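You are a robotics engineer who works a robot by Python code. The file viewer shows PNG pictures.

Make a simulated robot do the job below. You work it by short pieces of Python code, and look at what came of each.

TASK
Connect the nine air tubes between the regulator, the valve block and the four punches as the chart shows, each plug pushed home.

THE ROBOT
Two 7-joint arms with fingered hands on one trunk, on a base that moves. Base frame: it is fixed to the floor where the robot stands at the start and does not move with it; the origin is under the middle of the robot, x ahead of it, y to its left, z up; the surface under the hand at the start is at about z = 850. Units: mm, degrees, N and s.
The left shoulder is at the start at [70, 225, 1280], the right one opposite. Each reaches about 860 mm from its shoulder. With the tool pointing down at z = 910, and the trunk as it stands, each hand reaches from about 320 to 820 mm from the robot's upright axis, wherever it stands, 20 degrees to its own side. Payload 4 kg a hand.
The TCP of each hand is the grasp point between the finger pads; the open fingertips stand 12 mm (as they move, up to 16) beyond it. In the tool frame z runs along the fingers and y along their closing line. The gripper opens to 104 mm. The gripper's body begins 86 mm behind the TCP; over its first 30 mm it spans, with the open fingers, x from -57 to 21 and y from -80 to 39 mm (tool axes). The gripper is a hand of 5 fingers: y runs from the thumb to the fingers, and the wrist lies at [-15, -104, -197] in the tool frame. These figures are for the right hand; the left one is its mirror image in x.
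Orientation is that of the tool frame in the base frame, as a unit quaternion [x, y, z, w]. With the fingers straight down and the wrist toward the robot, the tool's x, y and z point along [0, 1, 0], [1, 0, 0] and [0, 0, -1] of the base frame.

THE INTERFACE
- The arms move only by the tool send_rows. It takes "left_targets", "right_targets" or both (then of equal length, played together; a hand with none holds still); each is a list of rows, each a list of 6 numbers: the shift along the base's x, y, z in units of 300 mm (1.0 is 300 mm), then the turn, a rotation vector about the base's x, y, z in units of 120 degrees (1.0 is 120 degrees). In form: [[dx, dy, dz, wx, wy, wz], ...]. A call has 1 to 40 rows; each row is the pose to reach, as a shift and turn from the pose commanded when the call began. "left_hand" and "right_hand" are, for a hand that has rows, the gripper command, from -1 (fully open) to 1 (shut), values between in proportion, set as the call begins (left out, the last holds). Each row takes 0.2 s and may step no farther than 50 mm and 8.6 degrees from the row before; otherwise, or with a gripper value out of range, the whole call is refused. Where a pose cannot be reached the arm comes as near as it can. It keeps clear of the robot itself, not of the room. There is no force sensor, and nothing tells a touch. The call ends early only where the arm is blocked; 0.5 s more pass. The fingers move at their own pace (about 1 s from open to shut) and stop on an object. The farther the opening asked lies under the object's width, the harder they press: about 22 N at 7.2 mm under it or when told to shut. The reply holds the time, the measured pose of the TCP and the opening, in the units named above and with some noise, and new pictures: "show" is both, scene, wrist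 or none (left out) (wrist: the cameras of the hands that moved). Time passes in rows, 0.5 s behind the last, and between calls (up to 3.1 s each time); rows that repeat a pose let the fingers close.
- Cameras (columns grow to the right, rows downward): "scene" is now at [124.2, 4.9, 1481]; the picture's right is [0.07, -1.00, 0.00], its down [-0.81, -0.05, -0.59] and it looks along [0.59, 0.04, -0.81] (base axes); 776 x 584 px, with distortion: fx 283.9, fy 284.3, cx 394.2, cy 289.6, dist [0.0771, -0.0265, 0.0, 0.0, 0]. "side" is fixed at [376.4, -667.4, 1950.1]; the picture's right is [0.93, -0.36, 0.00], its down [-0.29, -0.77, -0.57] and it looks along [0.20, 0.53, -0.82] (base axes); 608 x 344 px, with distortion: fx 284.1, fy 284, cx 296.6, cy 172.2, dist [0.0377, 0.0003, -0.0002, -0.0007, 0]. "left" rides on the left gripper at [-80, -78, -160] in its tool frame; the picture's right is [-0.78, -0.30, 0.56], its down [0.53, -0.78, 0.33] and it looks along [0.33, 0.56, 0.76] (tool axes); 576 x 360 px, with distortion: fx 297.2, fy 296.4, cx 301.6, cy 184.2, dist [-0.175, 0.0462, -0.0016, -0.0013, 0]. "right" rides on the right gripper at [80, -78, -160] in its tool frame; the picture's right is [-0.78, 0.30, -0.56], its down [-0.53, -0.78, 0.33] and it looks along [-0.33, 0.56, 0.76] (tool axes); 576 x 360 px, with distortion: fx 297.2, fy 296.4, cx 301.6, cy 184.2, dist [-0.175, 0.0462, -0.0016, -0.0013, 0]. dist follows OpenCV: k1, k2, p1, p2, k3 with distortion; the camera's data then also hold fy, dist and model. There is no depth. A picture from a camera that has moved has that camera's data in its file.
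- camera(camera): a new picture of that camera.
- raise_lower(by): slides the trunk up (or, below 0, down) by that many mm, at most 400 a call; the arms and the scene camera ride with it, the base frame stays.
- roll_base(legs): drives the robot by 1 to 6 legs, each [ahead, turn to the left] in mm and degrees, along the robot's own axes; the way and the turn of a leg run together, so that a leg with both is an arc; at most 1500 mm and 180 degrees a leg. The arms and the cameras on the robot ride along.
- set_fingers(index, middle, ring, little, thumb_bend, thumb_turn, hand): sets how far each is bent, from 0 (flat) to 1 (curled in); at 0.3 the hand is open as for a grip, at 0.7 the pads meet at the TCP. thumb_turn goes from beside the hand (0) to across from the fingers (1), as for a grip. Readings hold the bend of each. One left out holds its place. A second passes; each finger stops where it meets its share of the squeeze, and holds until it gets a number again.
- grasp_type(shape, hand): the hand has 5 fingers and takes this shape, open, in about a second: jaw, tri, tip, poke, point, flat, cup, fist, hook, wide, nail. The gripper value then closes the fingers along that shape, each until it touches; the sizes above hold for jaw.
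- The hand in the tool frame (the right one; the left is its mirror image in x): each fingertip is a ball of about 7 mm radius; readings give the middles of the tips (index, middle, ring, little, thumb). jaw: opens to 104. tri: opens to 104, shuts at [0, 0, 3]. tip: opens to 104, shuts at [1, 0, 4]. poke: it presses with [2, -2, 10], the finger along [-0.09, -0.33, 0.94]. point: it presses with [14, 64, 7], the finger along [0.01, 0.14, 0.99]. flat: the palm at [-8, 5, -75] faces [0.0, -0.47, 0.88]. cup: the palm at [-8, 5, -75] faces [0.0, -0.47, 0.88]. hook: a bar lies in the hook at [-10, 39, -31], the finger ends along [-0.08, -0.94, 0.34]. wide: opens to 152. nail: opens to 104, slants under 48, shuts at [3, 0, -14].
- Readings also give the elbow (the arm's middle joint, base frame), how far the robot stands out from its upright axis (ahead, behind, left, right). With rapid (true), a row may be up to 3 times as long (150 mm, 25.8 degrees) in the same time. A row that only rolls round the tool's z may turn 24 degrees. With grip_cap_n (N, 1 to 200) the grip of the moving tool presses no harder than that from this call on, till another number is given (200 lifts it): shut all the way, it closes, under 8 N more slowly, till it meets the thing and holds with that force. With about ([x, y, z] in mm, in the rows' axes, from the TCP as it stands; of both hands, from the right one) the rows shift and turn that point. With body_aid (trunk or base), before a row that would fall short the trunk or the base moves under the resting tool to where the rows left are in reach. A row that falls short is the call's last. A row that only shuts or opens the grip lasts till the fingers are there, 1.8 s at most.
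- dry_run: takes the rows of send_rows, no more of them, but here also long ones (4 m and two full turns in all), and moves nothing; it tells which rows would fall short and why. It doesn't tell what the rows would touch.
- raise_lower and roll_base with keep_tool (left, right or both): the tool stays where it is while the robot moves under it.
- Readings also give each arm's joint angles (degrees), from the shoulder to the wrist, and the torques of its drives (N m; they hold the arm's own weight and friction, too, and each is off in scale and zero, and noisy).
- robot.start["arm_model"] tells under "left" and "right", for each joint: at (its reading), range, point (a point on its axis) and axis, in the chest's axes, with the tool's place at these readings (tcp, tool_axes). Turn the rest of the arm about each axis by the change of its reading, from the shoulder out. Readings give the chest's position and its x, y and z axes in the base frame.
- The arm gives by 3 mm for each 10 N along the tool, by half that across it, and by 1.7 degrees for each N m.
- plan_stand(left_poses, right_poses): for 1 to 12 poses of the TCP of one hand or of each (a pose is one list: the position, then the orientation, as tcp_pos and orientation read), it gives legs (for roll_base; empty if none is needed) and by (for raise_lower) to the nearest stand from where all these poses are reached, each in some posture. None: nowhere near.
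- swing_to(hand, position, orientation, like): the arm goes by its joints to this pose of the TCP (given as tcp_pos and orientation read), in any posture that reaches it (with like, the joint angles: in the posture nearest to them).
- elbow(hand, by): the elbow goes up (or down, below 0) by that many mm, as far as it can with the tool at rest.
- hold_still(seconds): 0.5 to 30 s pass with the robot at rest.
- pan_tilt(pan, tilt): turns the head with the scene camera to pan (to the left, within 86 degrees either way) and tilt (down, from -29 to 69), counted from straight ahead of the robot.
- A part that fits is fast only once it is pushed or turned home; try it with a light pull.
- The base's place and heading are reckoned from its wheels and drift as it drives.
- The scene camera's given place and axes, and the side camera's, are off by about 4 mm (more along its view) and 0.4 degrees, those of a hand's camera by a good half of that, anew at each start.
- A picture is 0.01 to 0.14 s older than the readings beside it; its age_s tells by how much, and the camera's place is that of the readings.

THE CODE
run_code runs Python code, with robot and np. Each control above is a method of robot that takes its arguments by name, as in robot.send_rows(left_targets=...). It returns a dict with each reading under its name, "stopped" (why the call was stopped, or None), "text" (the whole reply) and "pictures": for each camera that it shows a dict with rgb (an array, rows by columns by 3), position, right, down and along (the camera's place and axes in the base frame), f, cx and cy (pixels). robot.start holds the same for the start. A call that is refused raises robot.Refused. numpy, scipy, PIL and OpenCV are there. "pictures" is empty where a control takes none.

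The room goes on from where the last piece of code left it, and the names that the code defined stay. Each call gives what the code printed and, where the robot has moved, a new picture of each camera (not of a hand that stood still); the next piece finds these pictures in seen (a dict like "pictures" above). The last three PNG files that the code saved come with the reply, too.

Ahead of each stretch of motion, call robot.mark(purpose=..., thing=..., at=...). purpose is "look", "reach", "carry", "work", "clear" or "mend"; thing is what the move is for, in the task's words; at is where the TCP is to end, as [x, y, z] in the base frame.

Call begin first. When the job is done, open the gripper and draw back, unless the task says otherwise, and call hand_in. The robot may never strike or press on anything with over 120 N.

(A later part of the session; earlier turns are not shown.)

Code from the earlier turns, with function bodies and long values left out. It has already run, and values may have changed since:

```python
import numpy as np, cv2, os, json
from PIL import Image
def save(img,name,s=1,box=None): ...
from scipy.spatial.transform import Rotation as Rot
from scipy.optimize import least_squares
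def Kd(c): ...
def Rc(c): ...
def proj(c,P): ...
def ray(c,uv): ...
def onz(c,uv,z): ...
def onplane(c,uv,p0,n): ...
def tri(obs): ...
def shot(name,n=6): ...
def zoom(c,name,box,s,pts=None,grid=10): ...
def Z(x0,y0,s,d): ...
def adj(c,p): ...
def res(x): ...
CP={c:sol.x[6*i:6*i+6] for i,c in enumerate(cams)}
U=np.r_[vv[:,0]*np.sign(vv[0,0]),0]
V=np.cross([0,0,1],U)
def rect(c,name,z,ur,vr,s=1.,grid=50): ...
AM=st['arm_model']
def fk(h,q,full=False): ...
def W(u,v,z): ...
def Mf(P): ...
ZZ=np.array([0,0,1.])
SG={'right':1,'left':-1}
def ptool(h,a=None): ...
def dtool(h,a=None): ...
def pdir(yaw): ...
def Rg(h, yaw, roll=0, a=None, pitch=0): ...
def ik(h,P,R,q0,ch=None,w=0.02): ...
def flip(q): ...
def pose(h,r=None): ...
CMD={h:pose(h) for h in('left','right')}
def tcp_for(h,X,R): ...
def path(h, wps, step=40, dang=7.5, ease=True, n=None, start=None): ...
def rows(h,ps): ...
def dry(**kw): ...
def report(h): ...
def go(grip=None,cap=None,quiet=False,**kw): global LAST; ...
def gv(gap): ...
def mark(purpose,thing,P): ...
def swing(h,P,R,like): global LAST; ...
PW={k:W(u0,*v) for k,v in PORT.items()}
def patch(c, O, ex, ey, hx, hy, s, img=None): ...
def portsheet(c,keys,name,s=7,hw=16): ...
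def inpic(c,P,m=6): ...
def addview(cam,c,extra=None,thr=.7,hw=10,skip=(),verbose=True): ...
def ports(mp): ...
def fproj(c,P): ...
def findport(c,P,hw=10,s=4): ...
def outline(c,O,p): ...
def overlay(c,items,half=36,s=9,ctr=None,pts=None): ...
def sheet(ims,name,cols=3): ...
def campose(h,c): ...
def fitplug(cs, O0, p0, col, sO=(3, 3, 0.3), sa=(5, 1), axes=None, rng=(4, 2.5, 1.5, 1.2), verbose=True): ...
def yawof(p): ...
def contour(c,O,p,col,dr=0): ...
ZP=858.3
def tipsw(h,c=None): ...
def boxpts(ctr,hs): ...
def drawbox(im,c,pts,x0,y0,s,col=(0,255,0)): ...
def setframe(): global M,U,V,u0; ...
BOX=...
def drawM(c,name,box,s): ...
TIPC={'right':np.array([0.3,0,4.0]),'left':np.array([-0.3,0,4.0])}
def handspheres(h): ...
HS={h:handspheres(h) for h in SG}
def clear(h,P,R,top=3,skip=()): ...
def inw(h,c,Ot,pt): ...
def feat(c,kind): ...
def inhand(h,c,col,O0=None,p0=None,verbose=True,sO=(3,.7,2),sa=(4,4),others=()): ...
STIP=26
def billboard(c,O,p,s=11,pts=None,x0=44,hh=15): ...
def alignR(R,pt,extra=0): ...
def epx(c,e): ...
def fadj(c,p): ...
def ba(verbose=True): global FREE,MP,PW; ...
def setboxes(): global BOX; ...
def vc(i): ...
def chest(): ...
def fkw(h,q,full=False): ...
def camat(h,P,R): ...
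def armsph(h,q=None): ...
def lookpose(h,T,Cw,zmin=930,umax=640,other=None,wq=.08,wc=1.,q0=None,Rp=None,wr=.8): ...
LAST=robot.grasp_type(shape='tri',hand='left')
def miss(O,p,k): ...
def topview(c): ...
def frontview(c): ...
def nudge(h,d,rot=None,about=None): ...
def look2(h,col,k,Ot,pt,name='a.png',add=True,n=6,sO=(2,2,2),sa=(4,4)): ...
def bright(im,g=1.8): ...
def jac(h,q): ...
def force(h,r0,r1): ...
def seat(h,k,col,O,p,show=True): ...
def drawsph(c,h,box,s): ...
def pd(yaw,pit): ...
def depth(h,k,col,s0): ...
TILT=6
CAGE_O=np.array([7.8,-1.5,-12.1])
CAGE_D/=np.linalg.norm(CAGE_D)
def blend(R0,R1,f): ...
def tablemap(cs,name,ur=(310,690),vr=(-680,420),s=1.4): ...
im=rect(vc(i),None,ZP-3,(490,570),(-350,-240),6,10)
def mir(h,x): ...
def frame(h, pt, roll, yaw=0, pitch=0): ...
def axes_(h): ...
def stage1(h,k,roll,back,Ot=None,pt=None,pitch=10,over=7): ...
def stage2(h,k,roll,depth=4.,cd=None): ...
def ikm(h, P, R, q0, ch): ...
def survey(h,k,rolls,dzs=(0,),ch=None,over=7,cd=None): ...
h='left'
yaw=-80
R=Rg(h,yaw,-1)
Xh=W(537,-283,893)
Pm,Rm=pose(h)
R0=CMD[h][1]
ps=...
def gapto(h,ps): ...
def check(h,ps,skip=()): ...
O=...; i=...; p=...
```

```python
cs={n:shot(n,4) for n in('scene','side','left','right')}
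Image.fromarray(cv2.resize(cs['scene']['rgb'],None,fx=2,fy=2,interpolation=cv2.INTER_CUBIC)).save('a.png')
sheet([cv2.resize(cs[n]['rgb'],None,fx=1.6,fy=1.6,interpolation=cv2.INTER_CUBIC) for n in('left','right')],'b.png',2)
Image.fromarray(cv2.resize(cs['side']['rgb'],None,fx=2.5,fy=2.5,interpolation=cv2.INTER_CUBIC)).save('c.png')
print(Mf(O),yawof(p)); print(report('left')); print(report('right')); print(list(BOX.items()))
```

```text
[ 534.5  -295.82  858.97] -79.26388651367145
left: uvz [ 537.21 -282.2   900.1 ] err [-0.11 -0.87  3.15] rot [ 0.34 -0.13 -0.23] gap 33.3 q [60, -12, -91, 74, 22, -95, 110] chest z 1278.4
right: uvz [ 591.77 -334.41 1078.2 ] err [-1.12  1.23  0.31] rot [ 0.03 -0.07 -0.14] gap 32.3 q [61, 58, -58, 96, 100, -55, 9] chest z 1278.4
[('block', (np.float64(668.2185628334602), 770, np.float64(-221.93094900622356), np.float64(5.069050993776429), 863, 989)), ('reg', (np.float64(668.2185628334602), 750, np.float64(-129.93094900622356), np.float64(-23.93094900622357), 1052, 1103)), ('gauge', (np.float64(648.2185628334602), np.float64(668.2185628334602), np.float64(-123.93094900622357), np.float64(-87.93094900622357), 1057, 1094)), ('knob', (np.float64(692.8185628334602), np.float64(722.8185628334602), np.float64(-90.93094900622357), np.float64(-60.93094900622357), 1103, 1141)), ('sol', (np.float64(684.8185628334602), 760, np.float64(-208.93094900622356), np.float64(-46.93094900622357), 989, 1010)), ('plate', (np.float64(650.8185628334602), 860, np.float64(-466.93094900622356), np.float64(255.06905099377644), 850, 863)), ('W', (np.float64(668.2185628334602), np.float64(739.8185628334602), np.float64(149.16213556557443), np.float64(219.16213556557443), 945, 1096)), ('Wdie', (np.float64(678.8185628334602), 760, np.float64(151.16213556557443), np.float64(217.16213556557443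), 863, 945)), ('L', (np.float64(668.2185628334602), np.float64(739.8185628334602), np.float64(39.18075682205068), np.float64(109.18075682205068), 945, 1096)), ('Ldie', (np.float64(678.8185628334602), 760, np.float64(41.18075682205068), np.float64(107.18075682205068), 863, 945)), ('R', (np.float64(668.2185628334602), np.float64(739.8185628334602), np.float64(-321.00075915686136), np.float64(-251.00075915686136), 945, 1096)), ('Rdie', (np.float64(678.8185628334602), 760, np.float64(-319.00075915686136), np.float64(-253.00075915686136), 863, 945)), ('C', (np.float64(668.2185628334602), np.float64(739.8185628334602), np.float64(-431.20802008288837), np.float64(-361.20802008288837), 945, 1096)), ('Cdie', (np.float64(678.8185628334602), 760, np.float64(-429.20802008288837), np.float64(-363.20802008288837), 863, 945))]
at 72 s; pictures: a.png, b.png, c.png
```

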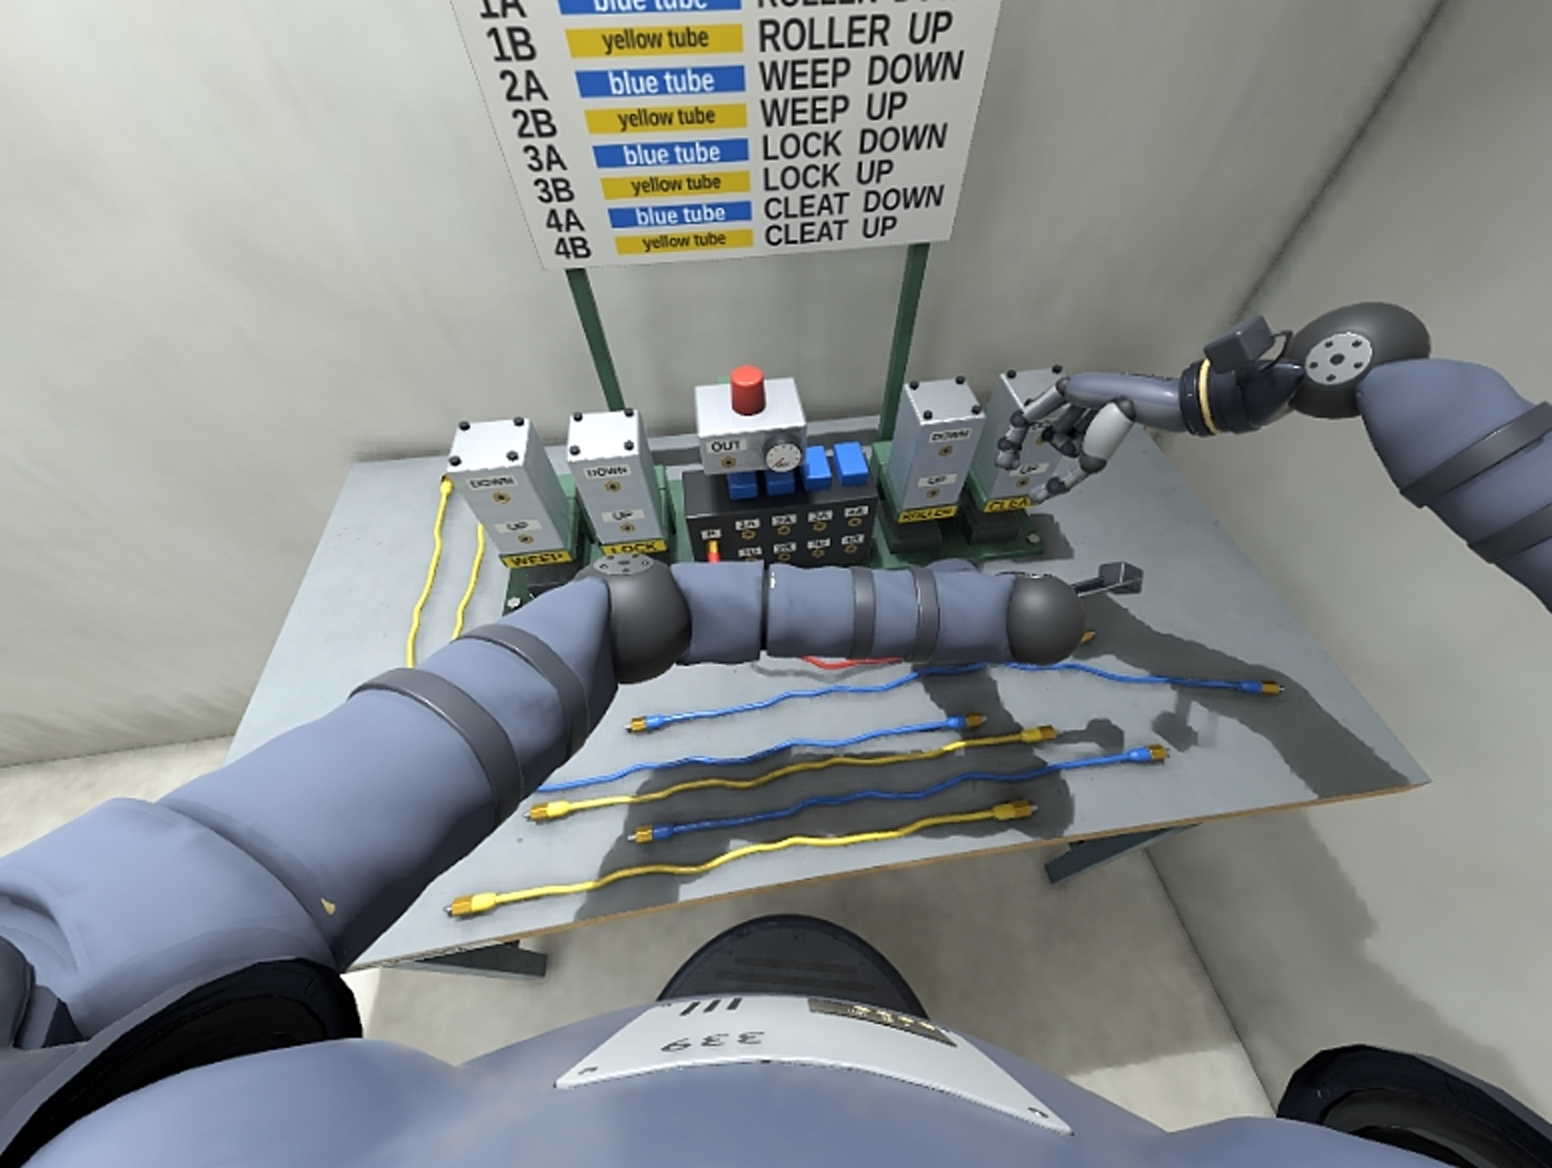

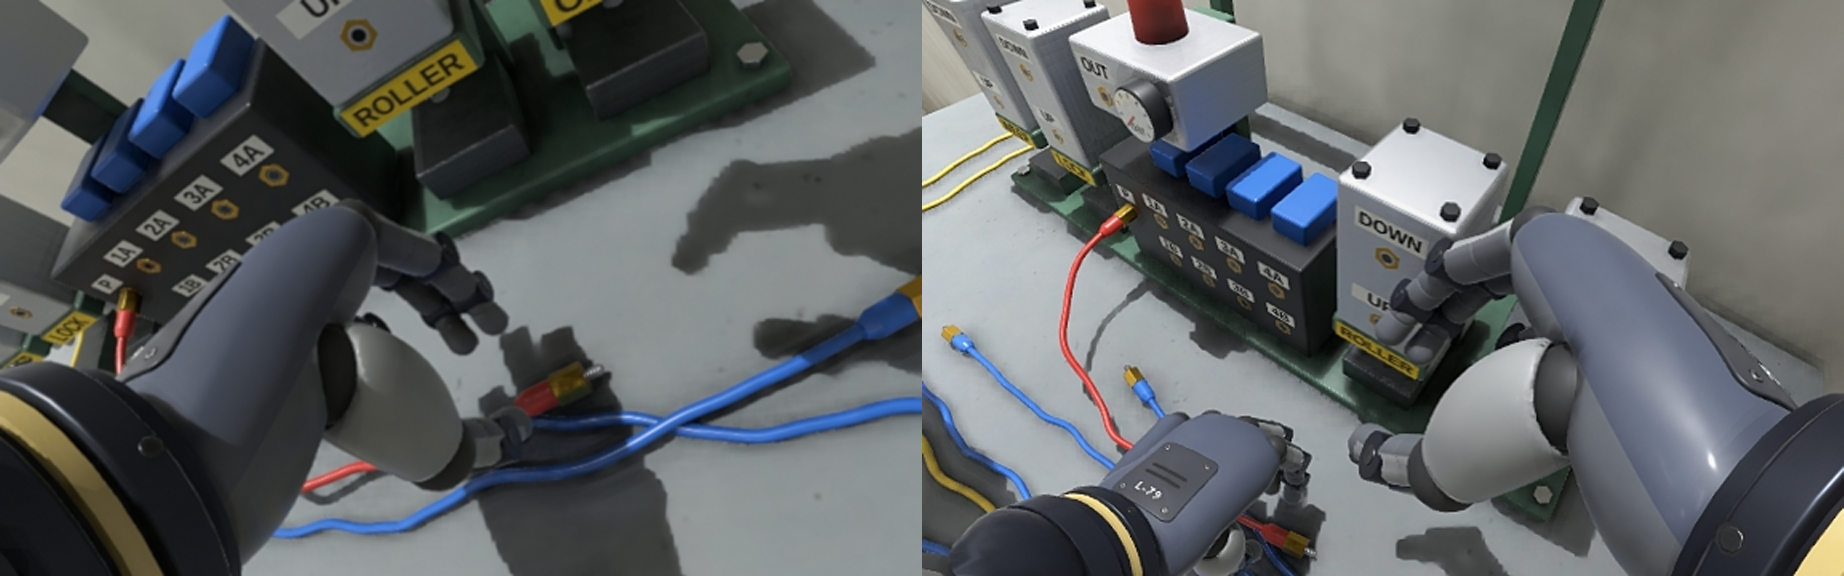

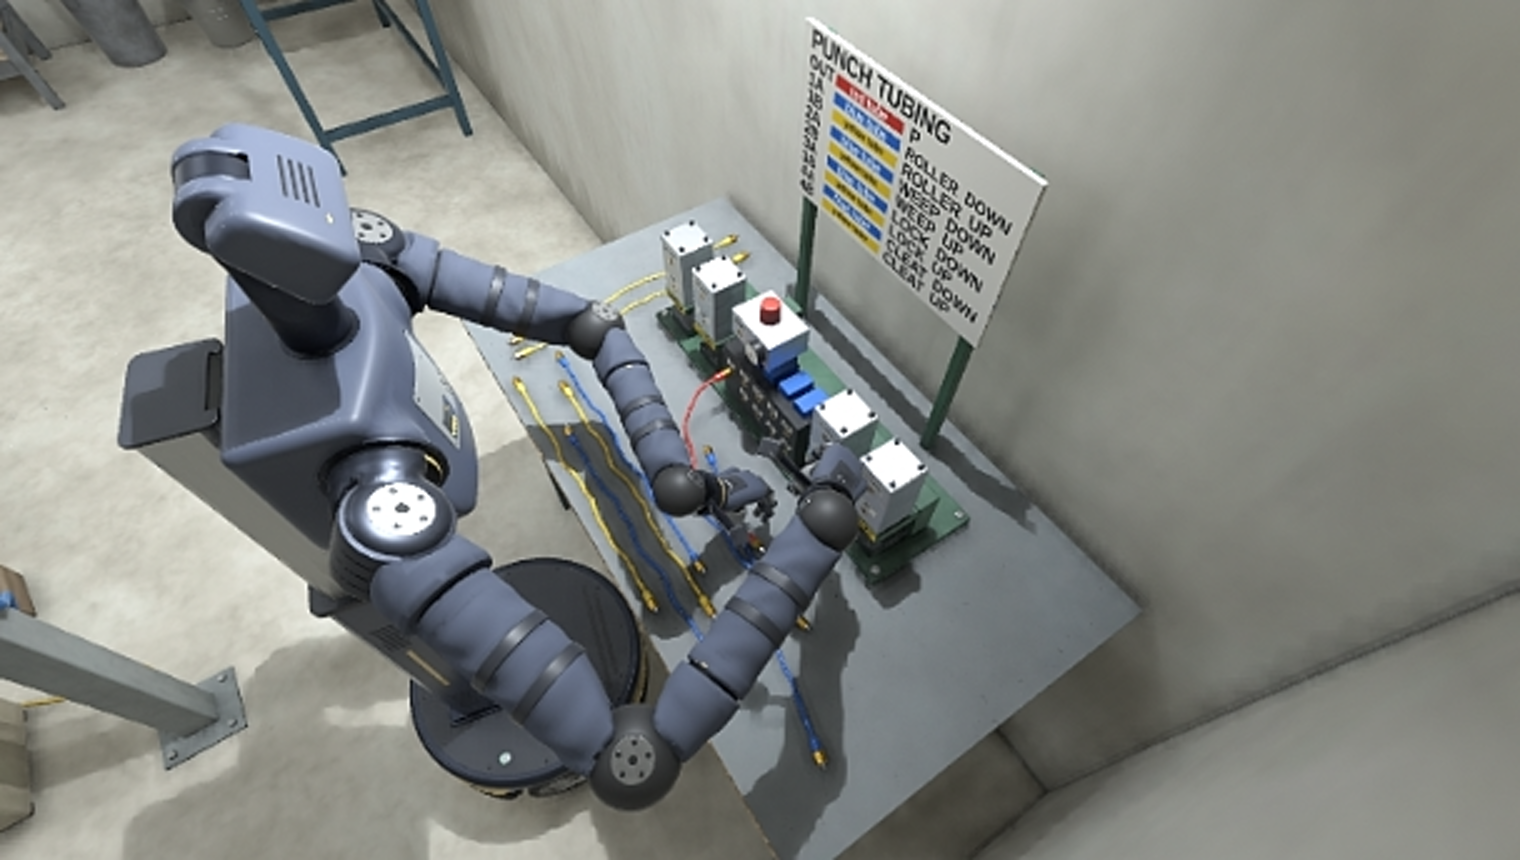

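```python
cl=adj(cs['left'],CP['left']); cr=adj(cs['right'],CP['right'])
sheet([bright(rect(c,None,z,(480,580),(-350,-240),7,10),1.4) for c,z in((cl,ZP),(cl,855),(cr,ZP),(cr,855))],'a.png',2)
h='left'; P,R=pose(h); ft=np.array(LAST['left_fingertips']); print([Mf(P+R@f).round(1) for f in ft]); print(ft)
print(Mf(CMD['left'][0]), Mf(CMD['left'][1][:,2]))
```

```text
[array([ 561.8, -287.8,  897.4]), array([ 559. , -269.4,  896.4]), array([ 523.8, -253.7,  951.9]), array([ 520.5, -242.5,  958. ]), array([ 513.6, -286.7,  896.6])]
[[ -9.4  23.2   4.1]
 [  9.2  23.6   3.3]
 [ 25.1  -7.2 -54.7]
 [ 36.   -8.5 -62. ]
 [ -0.1 -24.1   3. ]]
[ 537.32 -281.33  896.95] [ 0.04 -0.1  -0.99]
at 72 s; pictures: a.png
```

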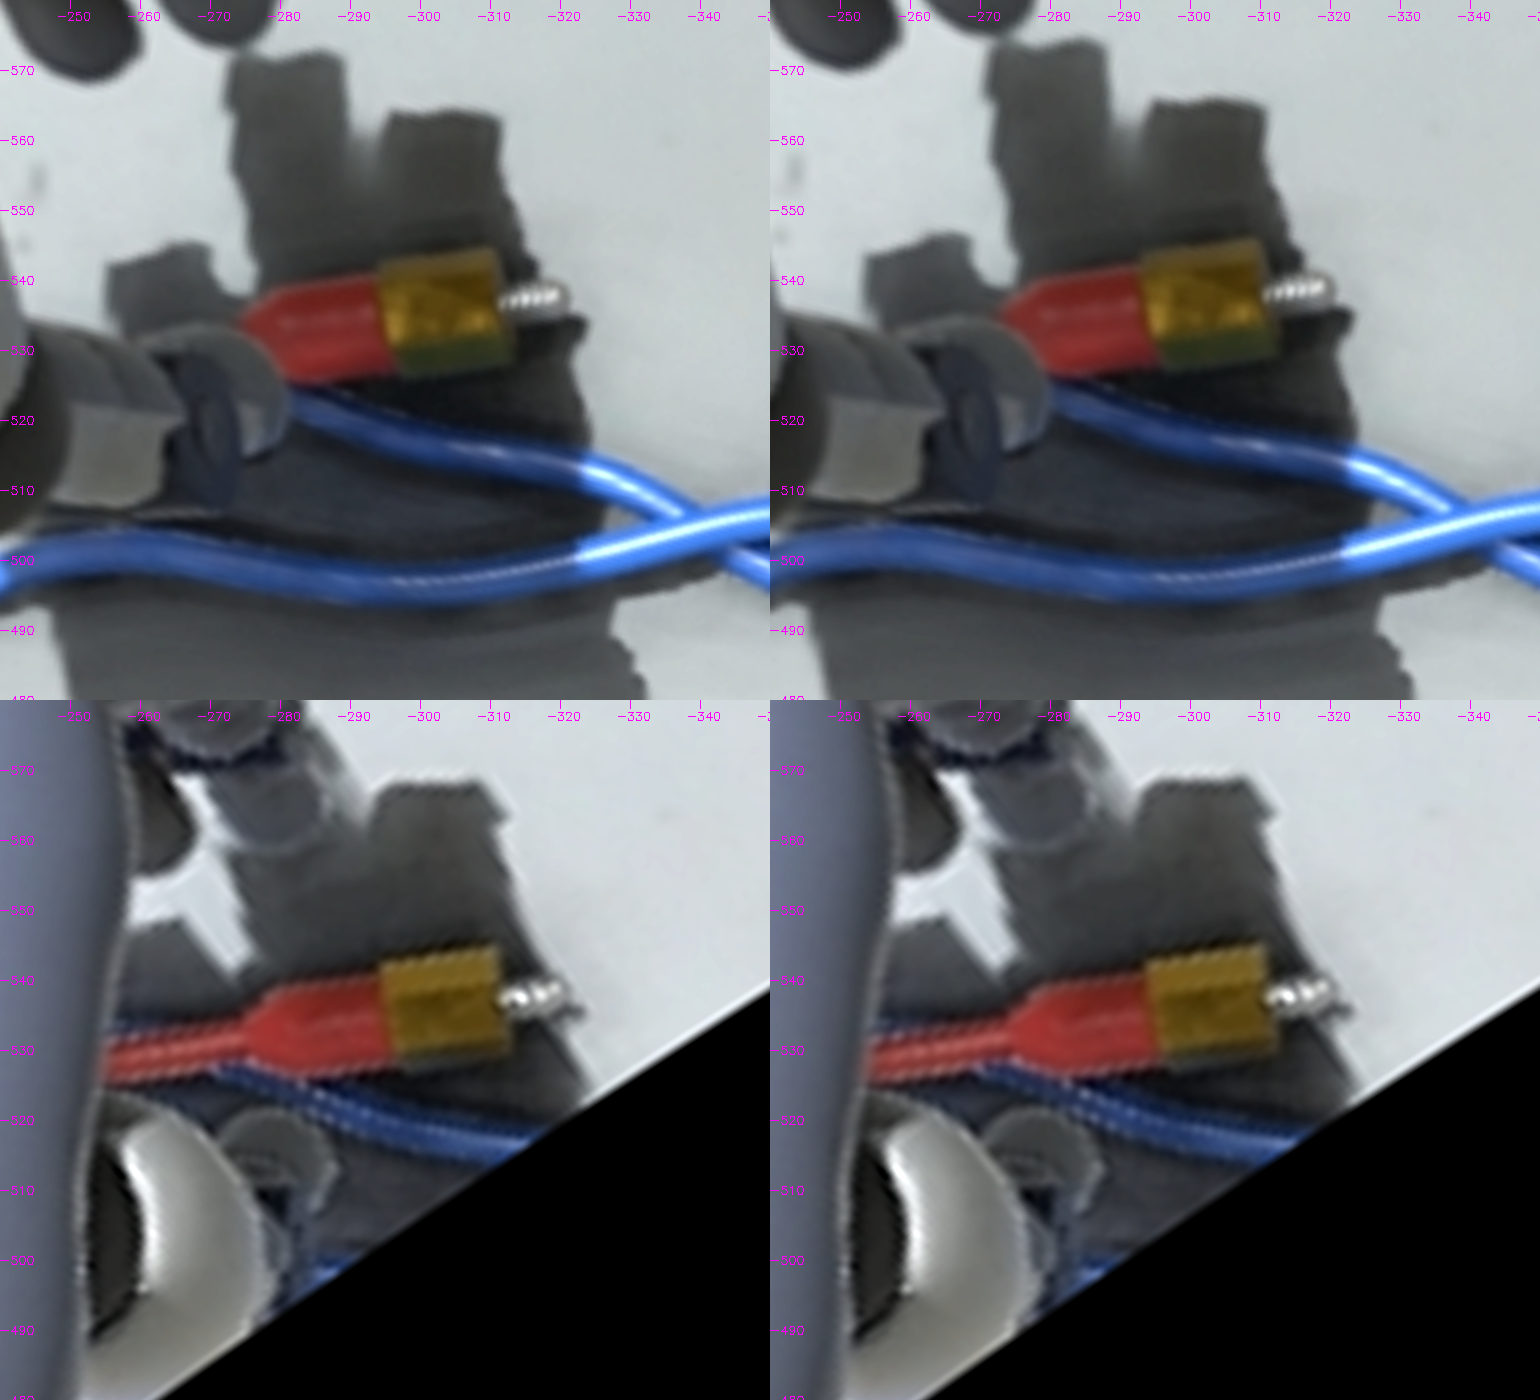

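```python
h='left'; R=Rg(h,-81,-1); th=np.array([-0.1,-24.1,3.])
def atthumb(u,v,z): return W(u,v,z)-R@th,R
mark('reach','red tube, free plug',atthumb(532,-291.5,856)[0])
go(left=path(h,[atthumb(516,-292.6,866)],n=3))
P,Rn=pose(h); print([Mf(P+Rn@f).round(1) for f in np.array(LAST['left_fingertips'])[[0,1,4]]])
c1=adj(shot('left',3),CP['left']); c2=adj(shot('right',3),CP['right'])
sheet([bright(rect(c,None,ZP,(480,580),(-350,-240),7,10),1.4) for c in(c1,c2)],'a.png',2)
```

```text
left: uvz [ 539.36 -289.54  869.4 ] err [-0.32 -1.11  0.01] rot [ 0.2  -0.01  0.04] gap 33.3 q [58, -13, -92, 68, 21, -90, 110] chest z 1278.4
[array([ 563.9, -295.5,  866.7]), array([ 561.4, -277.1,  865.6]), array([ 515.7, -293.7,  866. ])]
at 73 s; pictures: scene, left, side, a.png
```

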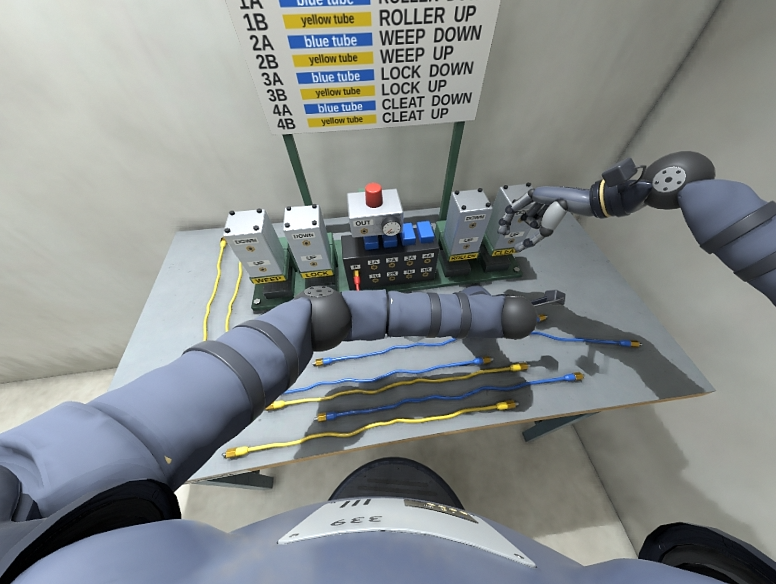

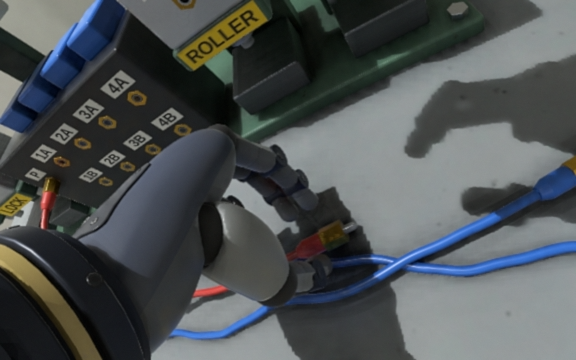

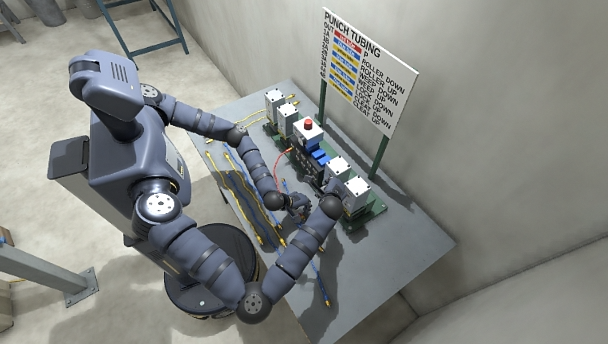

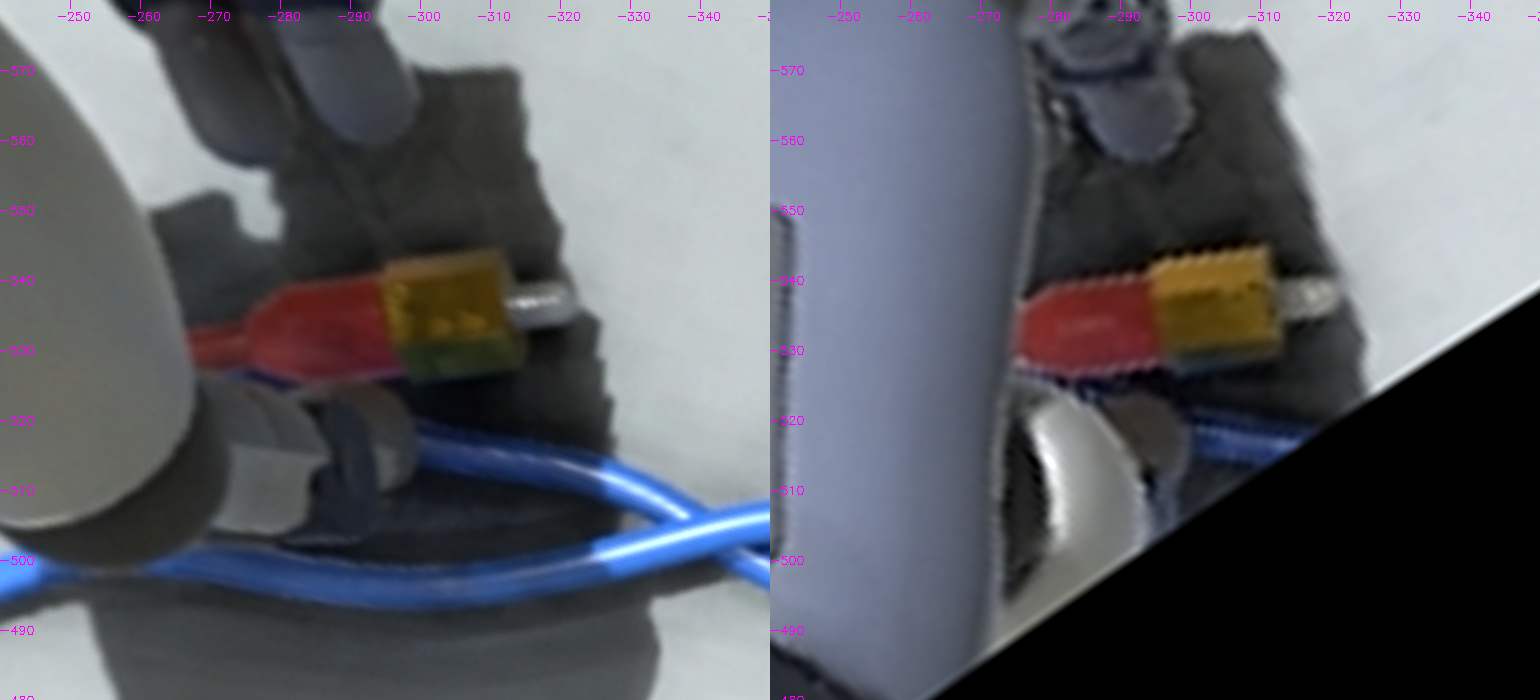

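```python
R=Rg(h,-80,-1)
go(left=[atthumb(523,-291.8,865.8),atthumb(529,-291.2,862.5),atthumb(532.5,-290.5,858),atthumb(533,-290.3,855.5)])
P,Rn=pose(h); print([Mf(P+Rn@f).round(1) for f in np.array(LAST['left_fingertips'])[[0,1,4]]])
c1=adj(shot('left',3),CP['left']); c2=adj(shot('right',3),CP['right'])
sheet([bright(rect(c,None,ZP,(490,590),(-350,-240),7,10),1.4) for c in(c1,c2)],'a.png',2)
```

```text
left: uvz [ 556.12 -287.44  861.7 ] err [-0.48 -1.72  2.81] rot [ 0.02  0.04 -0.14] gap 34.1 q [57, -13, -92, 65, 20, -87, 109] chest z 1279.5
[array([ 580.7, -293.1,  859. ]), array([ 577. , -275.7,  858.1]), array([ 532.2, -292.4,  857.9])]
at 74 s; pictures: scene, left, side, a.png
```

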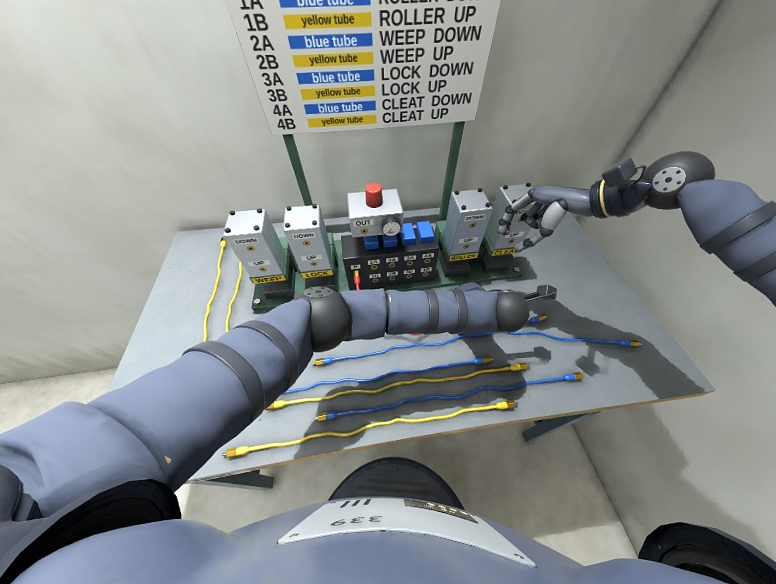

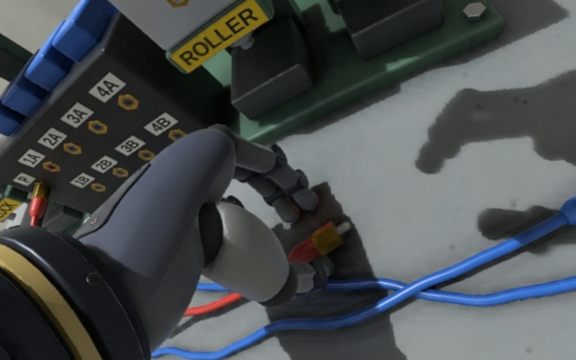

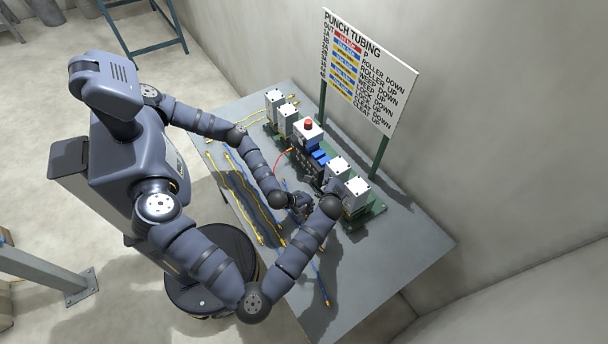

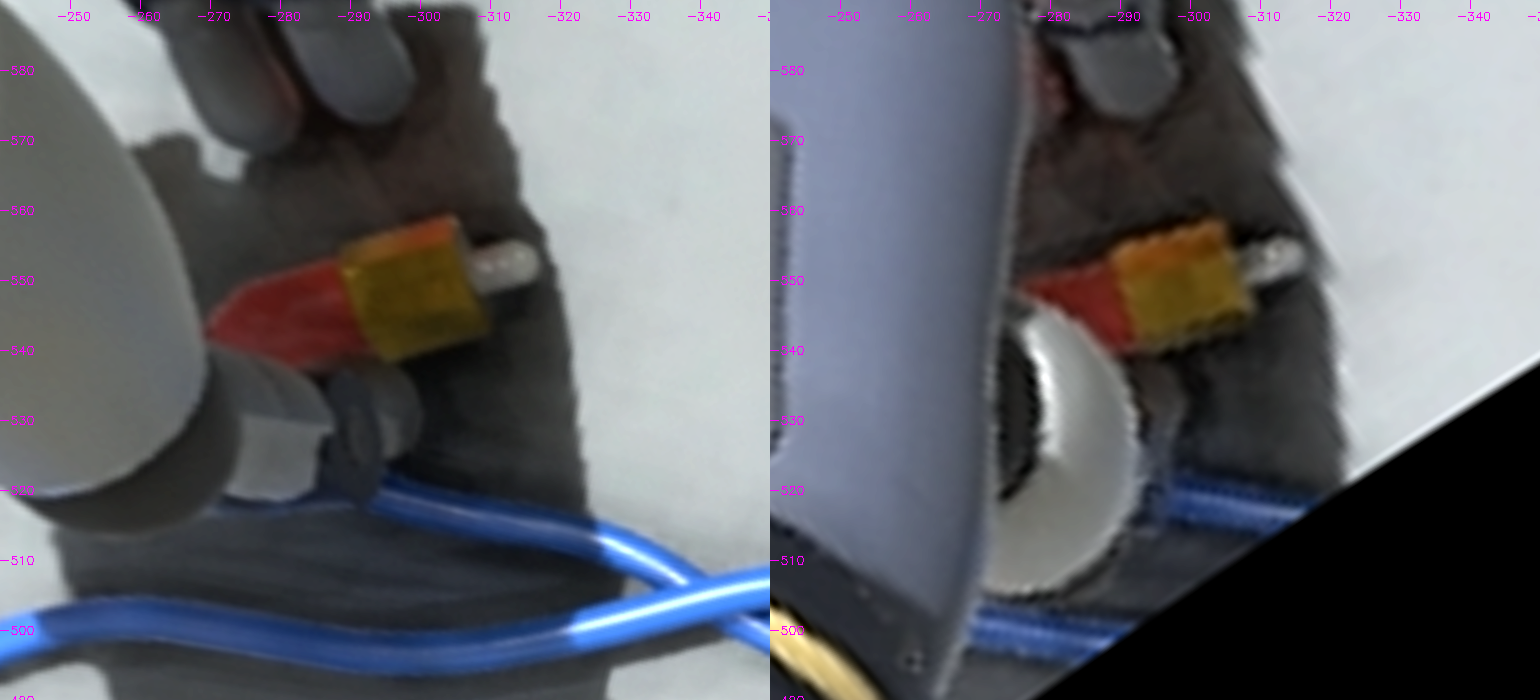

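```python
R=Rg(h,-76,-1); P1=W(552.5,-285.2,858.7)
go(left=[(P1,R)]*4,grip=1)
mark('carry','red tube, free plug',PW['OUT']-60*U)
go(left=[(P1+ZZ*z,R) for z in(7,15,25)])
c1=shot('left',4); c2=adj(shot('right',3),CP['right'])
Ot,pt,O,p=inhand(h,c1,'red',others=[c2])
sheet([billboard(adj(c1,CP[h]),O,p),billboard(c2,O,p)],'a.png',2)
```

```text
left: uvz [ 553.77 -285.58  860.5 ] err [ 1.27 -0.38  1.8 ] rot [ 0.02 -0.33 -0.04] gap 17.5 q [56, -14, -91, 63, 19, -90, 112] chest z 1278.8
left: uvz [ 553.13 -286.16  883.8 ] err [ 0.63 -0.96  0.1 ] rot [ 0.11 -0.09 -0.15] gap 15.1 q [59, -14, -91, 67, 22, -92, 111] chest z 1278.7
plug [ 555.54 -288.02  880.5 ] yaw -72.0 pitch -1.9 x [-1.91 -1.06 -3.98  4.06  1.87 -0.29 -0.61] sd [0.16 0.15 0.4  0.69 1.47] n [27, 35] cost 57.6
left in hand (p,y,d): joint [1.81 0.96 1.47] dir deg [4.05 1.86] | index [ 8.37 14.1   3.14] middle [-8.66 12.2   3.73] thumb [-0.01 -9.8   0.91]
at 76 s; pictures: scene, left, side, a.png
```

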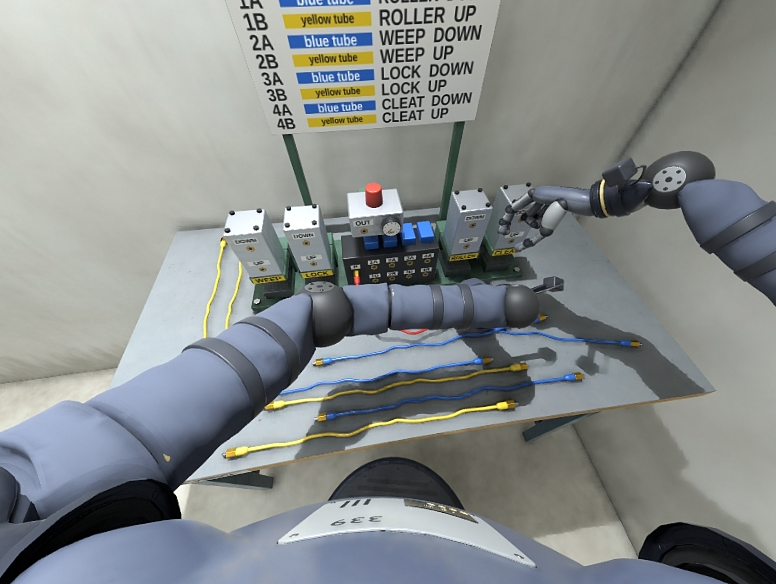

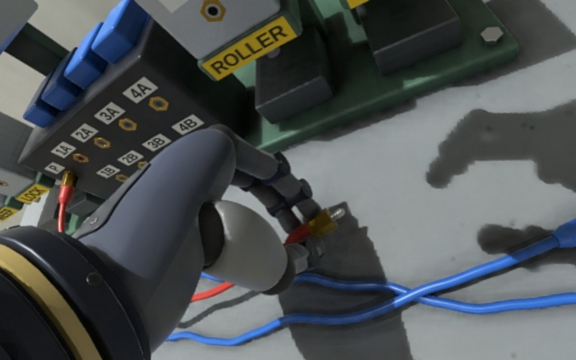

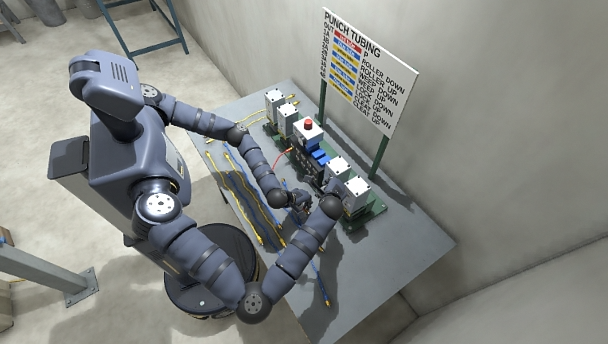

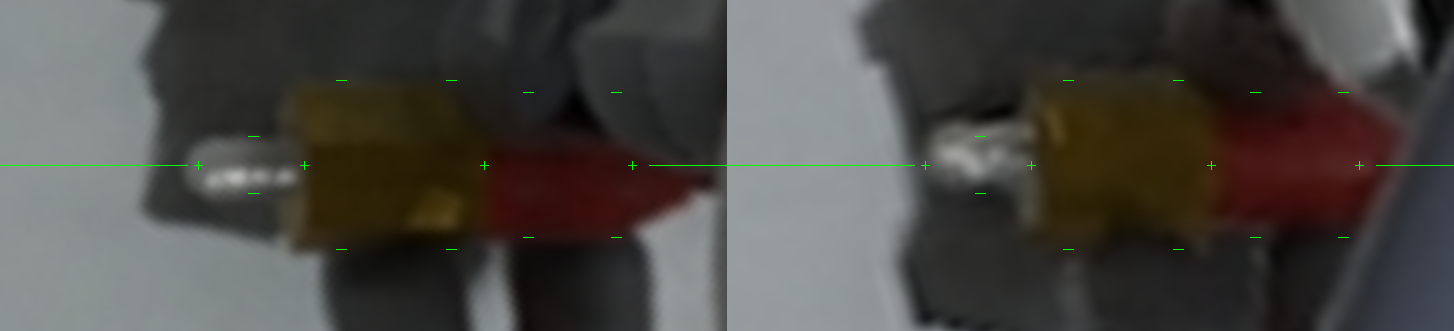

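```python
survey('left','OUT',[60,68,75,82])
def carry_wps(h,k,roll,Ot,pt,mids,back=14,pitch=8):
    w=[]
    for (u,v,z,yaw,ro,pi) in mids:
        R=frame(h,pt,ro,yaw,pi); w.append((W(u,v,z)-R@Ot,R))
    w.append(stage1(h,k,roll,back,Ot,pt,pitch)); return w
Ot0=np.array([2.5,-1,4.])@axes_(h); pt0=ptool(h)
wp=carry_wps(h,'OUT',75,Ot0,pt0,[(562,-235,940,-55,15,3),(585,-115,1030,-20,52,6)],back=16)
ps=path(h,wp); check(h,ps); print(dry(left=ps))
```

```text
OUT dz 0 roll 60 | 1: [  43   31  -33  110   58 -100  159] e0 m13 [(10.8, 'reg', 24), (18.1, 'L', 16)] | 2: [  34    7  -24  112   21 -115  172] e12 m0 [(1.3, 'reg', 30), (10.3, 'gauge', 30)]
OUT dz 0 roll 68 | 1: [ 38  31 -27 110  61 -94 154] e0 m18 [(10.7, 'reg', 24), (15.9, 'L', 16)] | 2: [  31    1  -15  114   19 -115  168] e0 m0 [(1.3, 'reg', 30), (10.8, 'gauge', 30)]
OUT dz 0 roll 75 | 1: [ 35  35 -27 110  67 -85 151] e0 m21 [(10.7, 'reg', 24), (14.0, 'L', 16)] | 2: [  27   -2   -9  115   20 -112  164] e0 m3 [(1.3, 'reg', 30), (11.6, 'gauge', 30)]
OUT dz 0 roll 82 | 1: [ 32  38 -27 109  74 -75 147] e0 m25 [(10.8, 'reg', 24), (12.1, 'L', 16)] | 2: [  24   -3   -6  116   25 -108  164] e0 m7 [(1.3, 'reg', 30), (12.7, 'gauge', 30)]
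15 every row is in reach (28.0, 'reg', 22) other arm 12
every row is in reach
left fingertips at the last pose, as now bent (base frame): [[629.0, 95.0, 1049.0], [612.0, 90.0, 1048.0], [572.0, 143.0, 1078.0], [559.0, 143.0, 1079.0], [618.0, 88.0, 1071.0]]
at 76 s; pictures: scene, side
```

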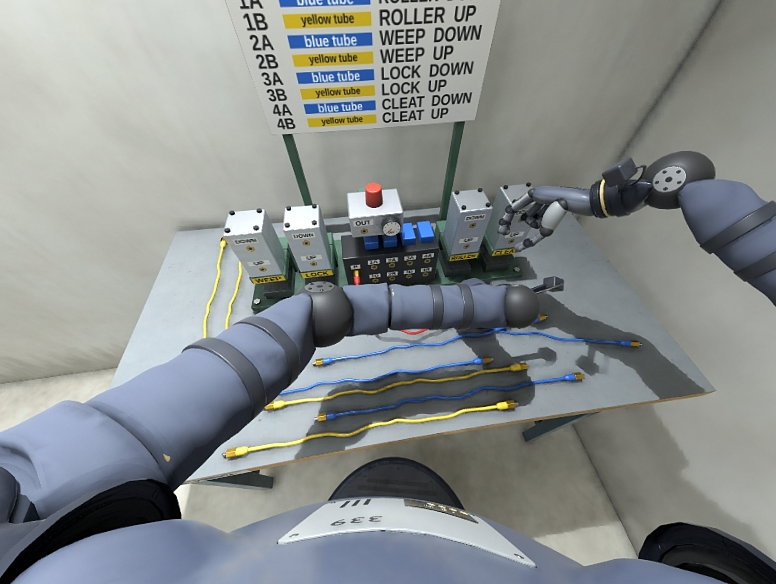

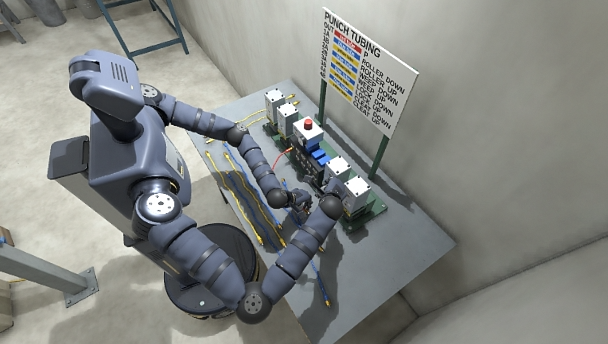

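```python
print([round(gapto(h,[q])) for q in ps], gapto(h,[CMD[h]]))
wp=carry_wps(h,'OUT',78,Ot0,pt0,[(562,-215,905,-55,12,2),(582,-110,1010,-22,52,6)],back=16)
ps=path(h,wp); check(h,ps); print([round(gapto(h,[q])) for q in ps]); print([clear(h,*q,top=1)[0][:2] for q in ps])
```

```text
[43, 18, 12, 35, 65, 99, 136, 152, 169, 184, 201, 217, 235, 251, 257] 60.844050124697475
16 every row is in reach (28.1, 'reg', 24) other arm 17
[46, 25, 17, 32, 60, 93, 130, 168, 181, 192, 203, 215, 227, 240, 253, 258]
[(72.2, 'plate'), (69.8, 'block'), (64.6, 'block'), (60.9, 'block'), (56.3, 'block'), (53.4, 'block'), (46.7, 'gauge'), (40.9, 'gauge'), (40.6, 'gauge'), (43.2, 'knob'), (46.6, 'knob'), (48.5, 'reg'), (45.5, 'gauge'), (37.4, 'gauge'), (31.9, 'L'), (28.1, 'reg')]
at 76 s; pictures: scene, side
```

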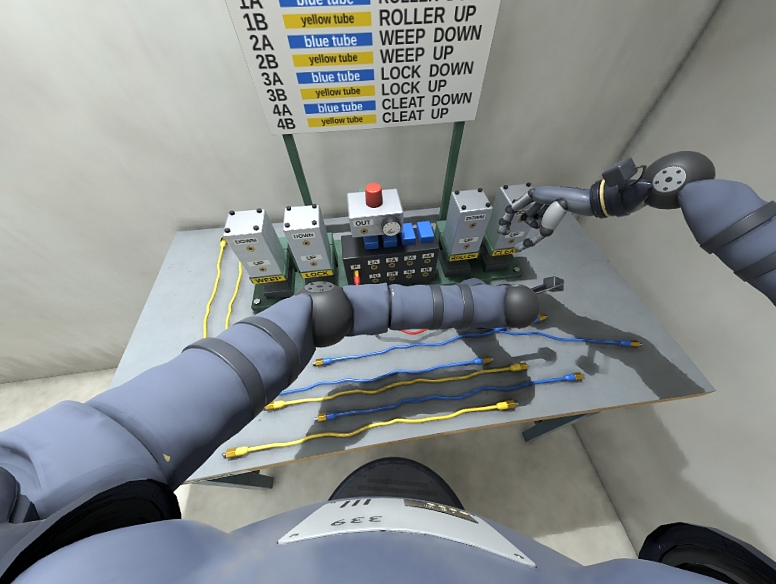

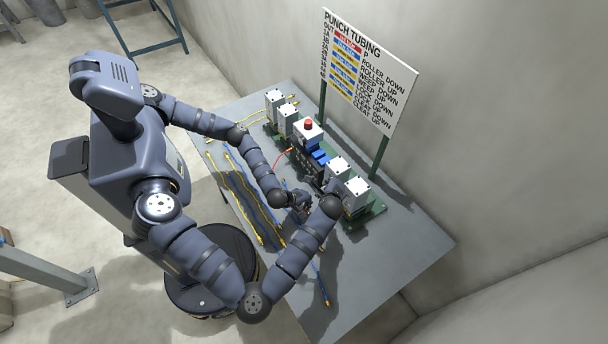

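```python
wp=carry_wps(h,'OUT',78,Ot0,pt0,[(552,-222,900,-70,8,1),(572,-125,990,-30,45,5)],back=16)
ps=path(h,wp); ok=check(h,ps); g=gapto(h,ps)
if ok and g>30:
    mark('carry','red tube, free plug',ps[-1][0]); go(left=ps)
    c1=shot('left',4); c2=adj(shot('right',4),CP['right']); P,R=pose(h)
    sheet([overlay(adj(c1,CP[h]),[(P+R@Ot0,R@pt0)],half=40,s=9,pts=[PW['OUT']]),overlay(c2,[(P+R@Ot0,R@pt0)],half=40,s=9,pts=[PW['OUT']])],'a.png',2)
```

```text
16 every row is in reach (28.1, 'reg', 24) other arm 38
left: uvz [ 623.25  -42.57 1059.7 ] err [-0.8   1.18 -1.59] rot [0.17 0.03 0.07] gap 12.9 q [30, 37, -26, 115, 66, -79, 149] chest z 1278.8
at 80 s; pictures: scene, left, side, a.png
```

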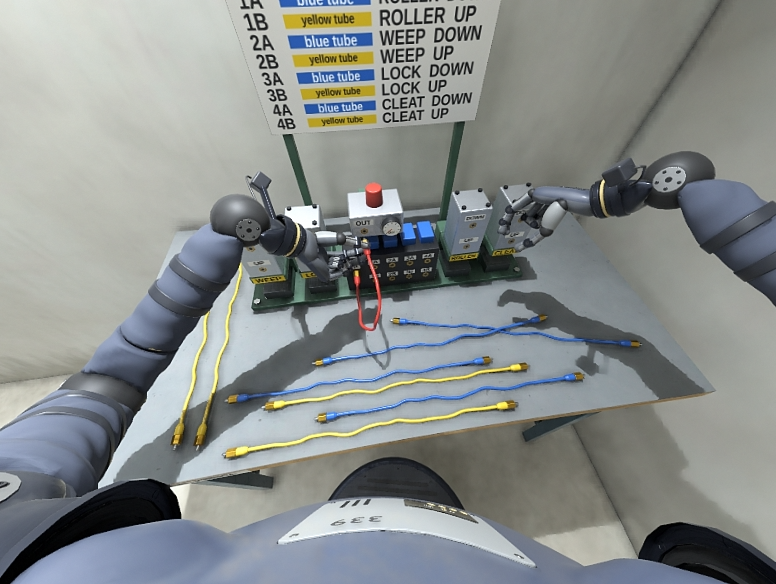

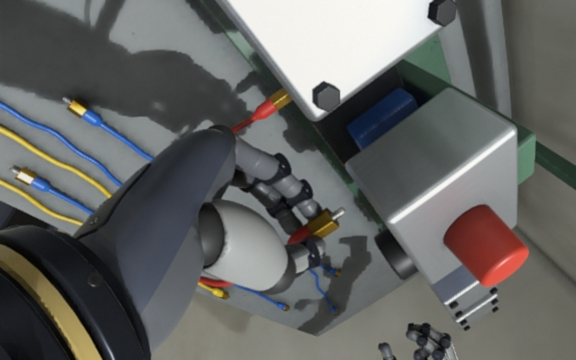

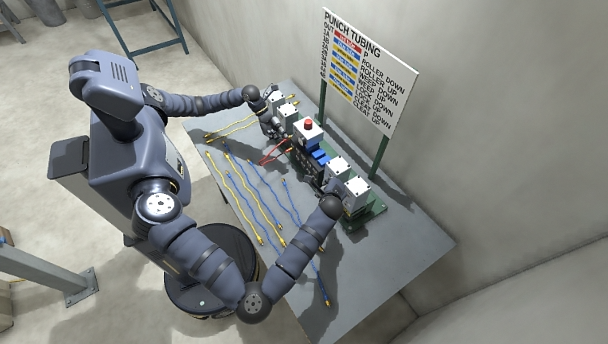

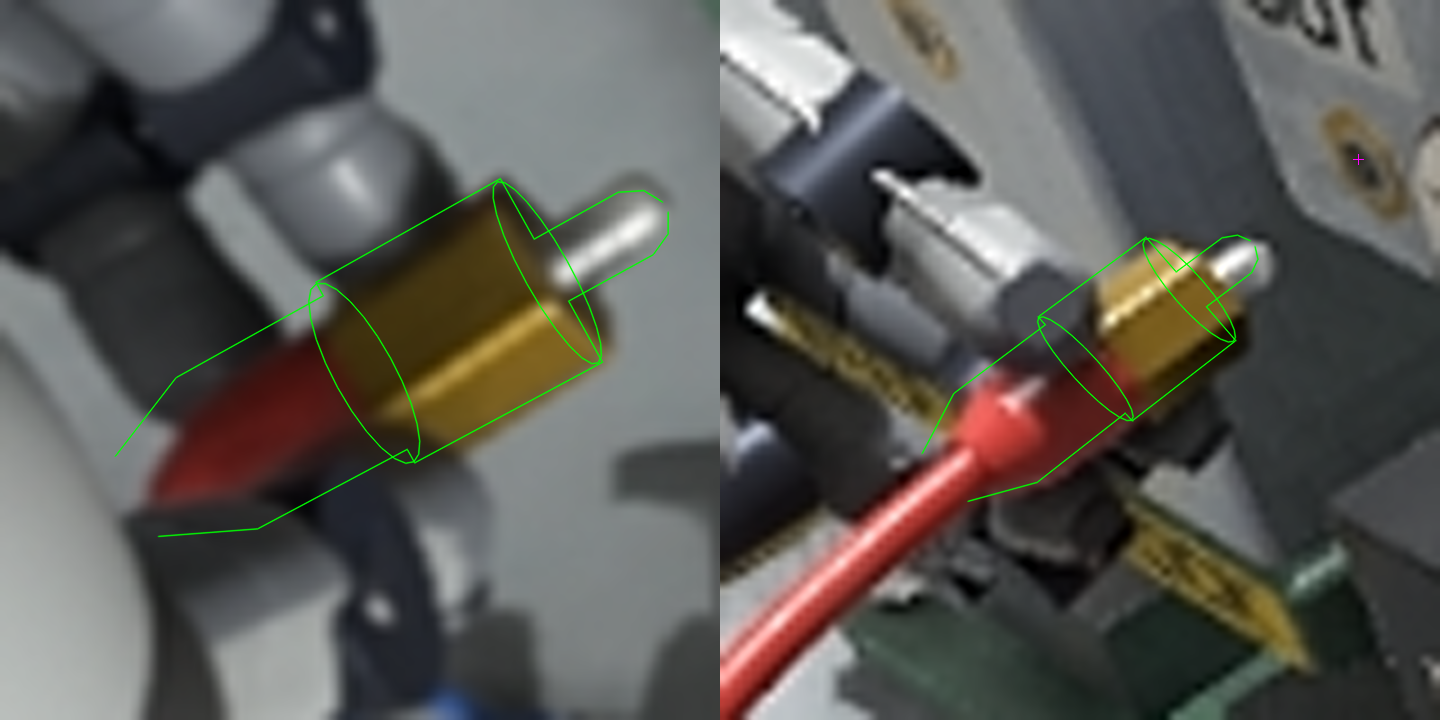

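```python
Ot,pt,O,p=look2(h,'red','OUT',Ot0,pt0)
print(miss(O,p,'OUT'), Mf(PW['OUT']), LAST['left_fingertips'])
```

```text
tip-port (u,v,z) [-16.37   1.29  -4.43] yaw 3.3 pitch 4.8 | in hand [3.29 1.62 4.24] [ 3.83 -2.56] ports seen ['A1', 'B1', 'A2', 'B2', 'A3', 'B3', 'A4', 'B4', 'OUT', 'LD', 'RD']
(array([ 2.25, -3.06]), np.float64(42.45804211239884)) [ 668.28  -48.16 1067.51] [[-8.0, 14.1, 4.0], [9.0, 12.2, 2.8], [24.9, -3.6, -66.1], [36.7, -5.8, -70.8], [-1.5, -11.3, 2.8]]
at 80 s; pictures: a.png
```

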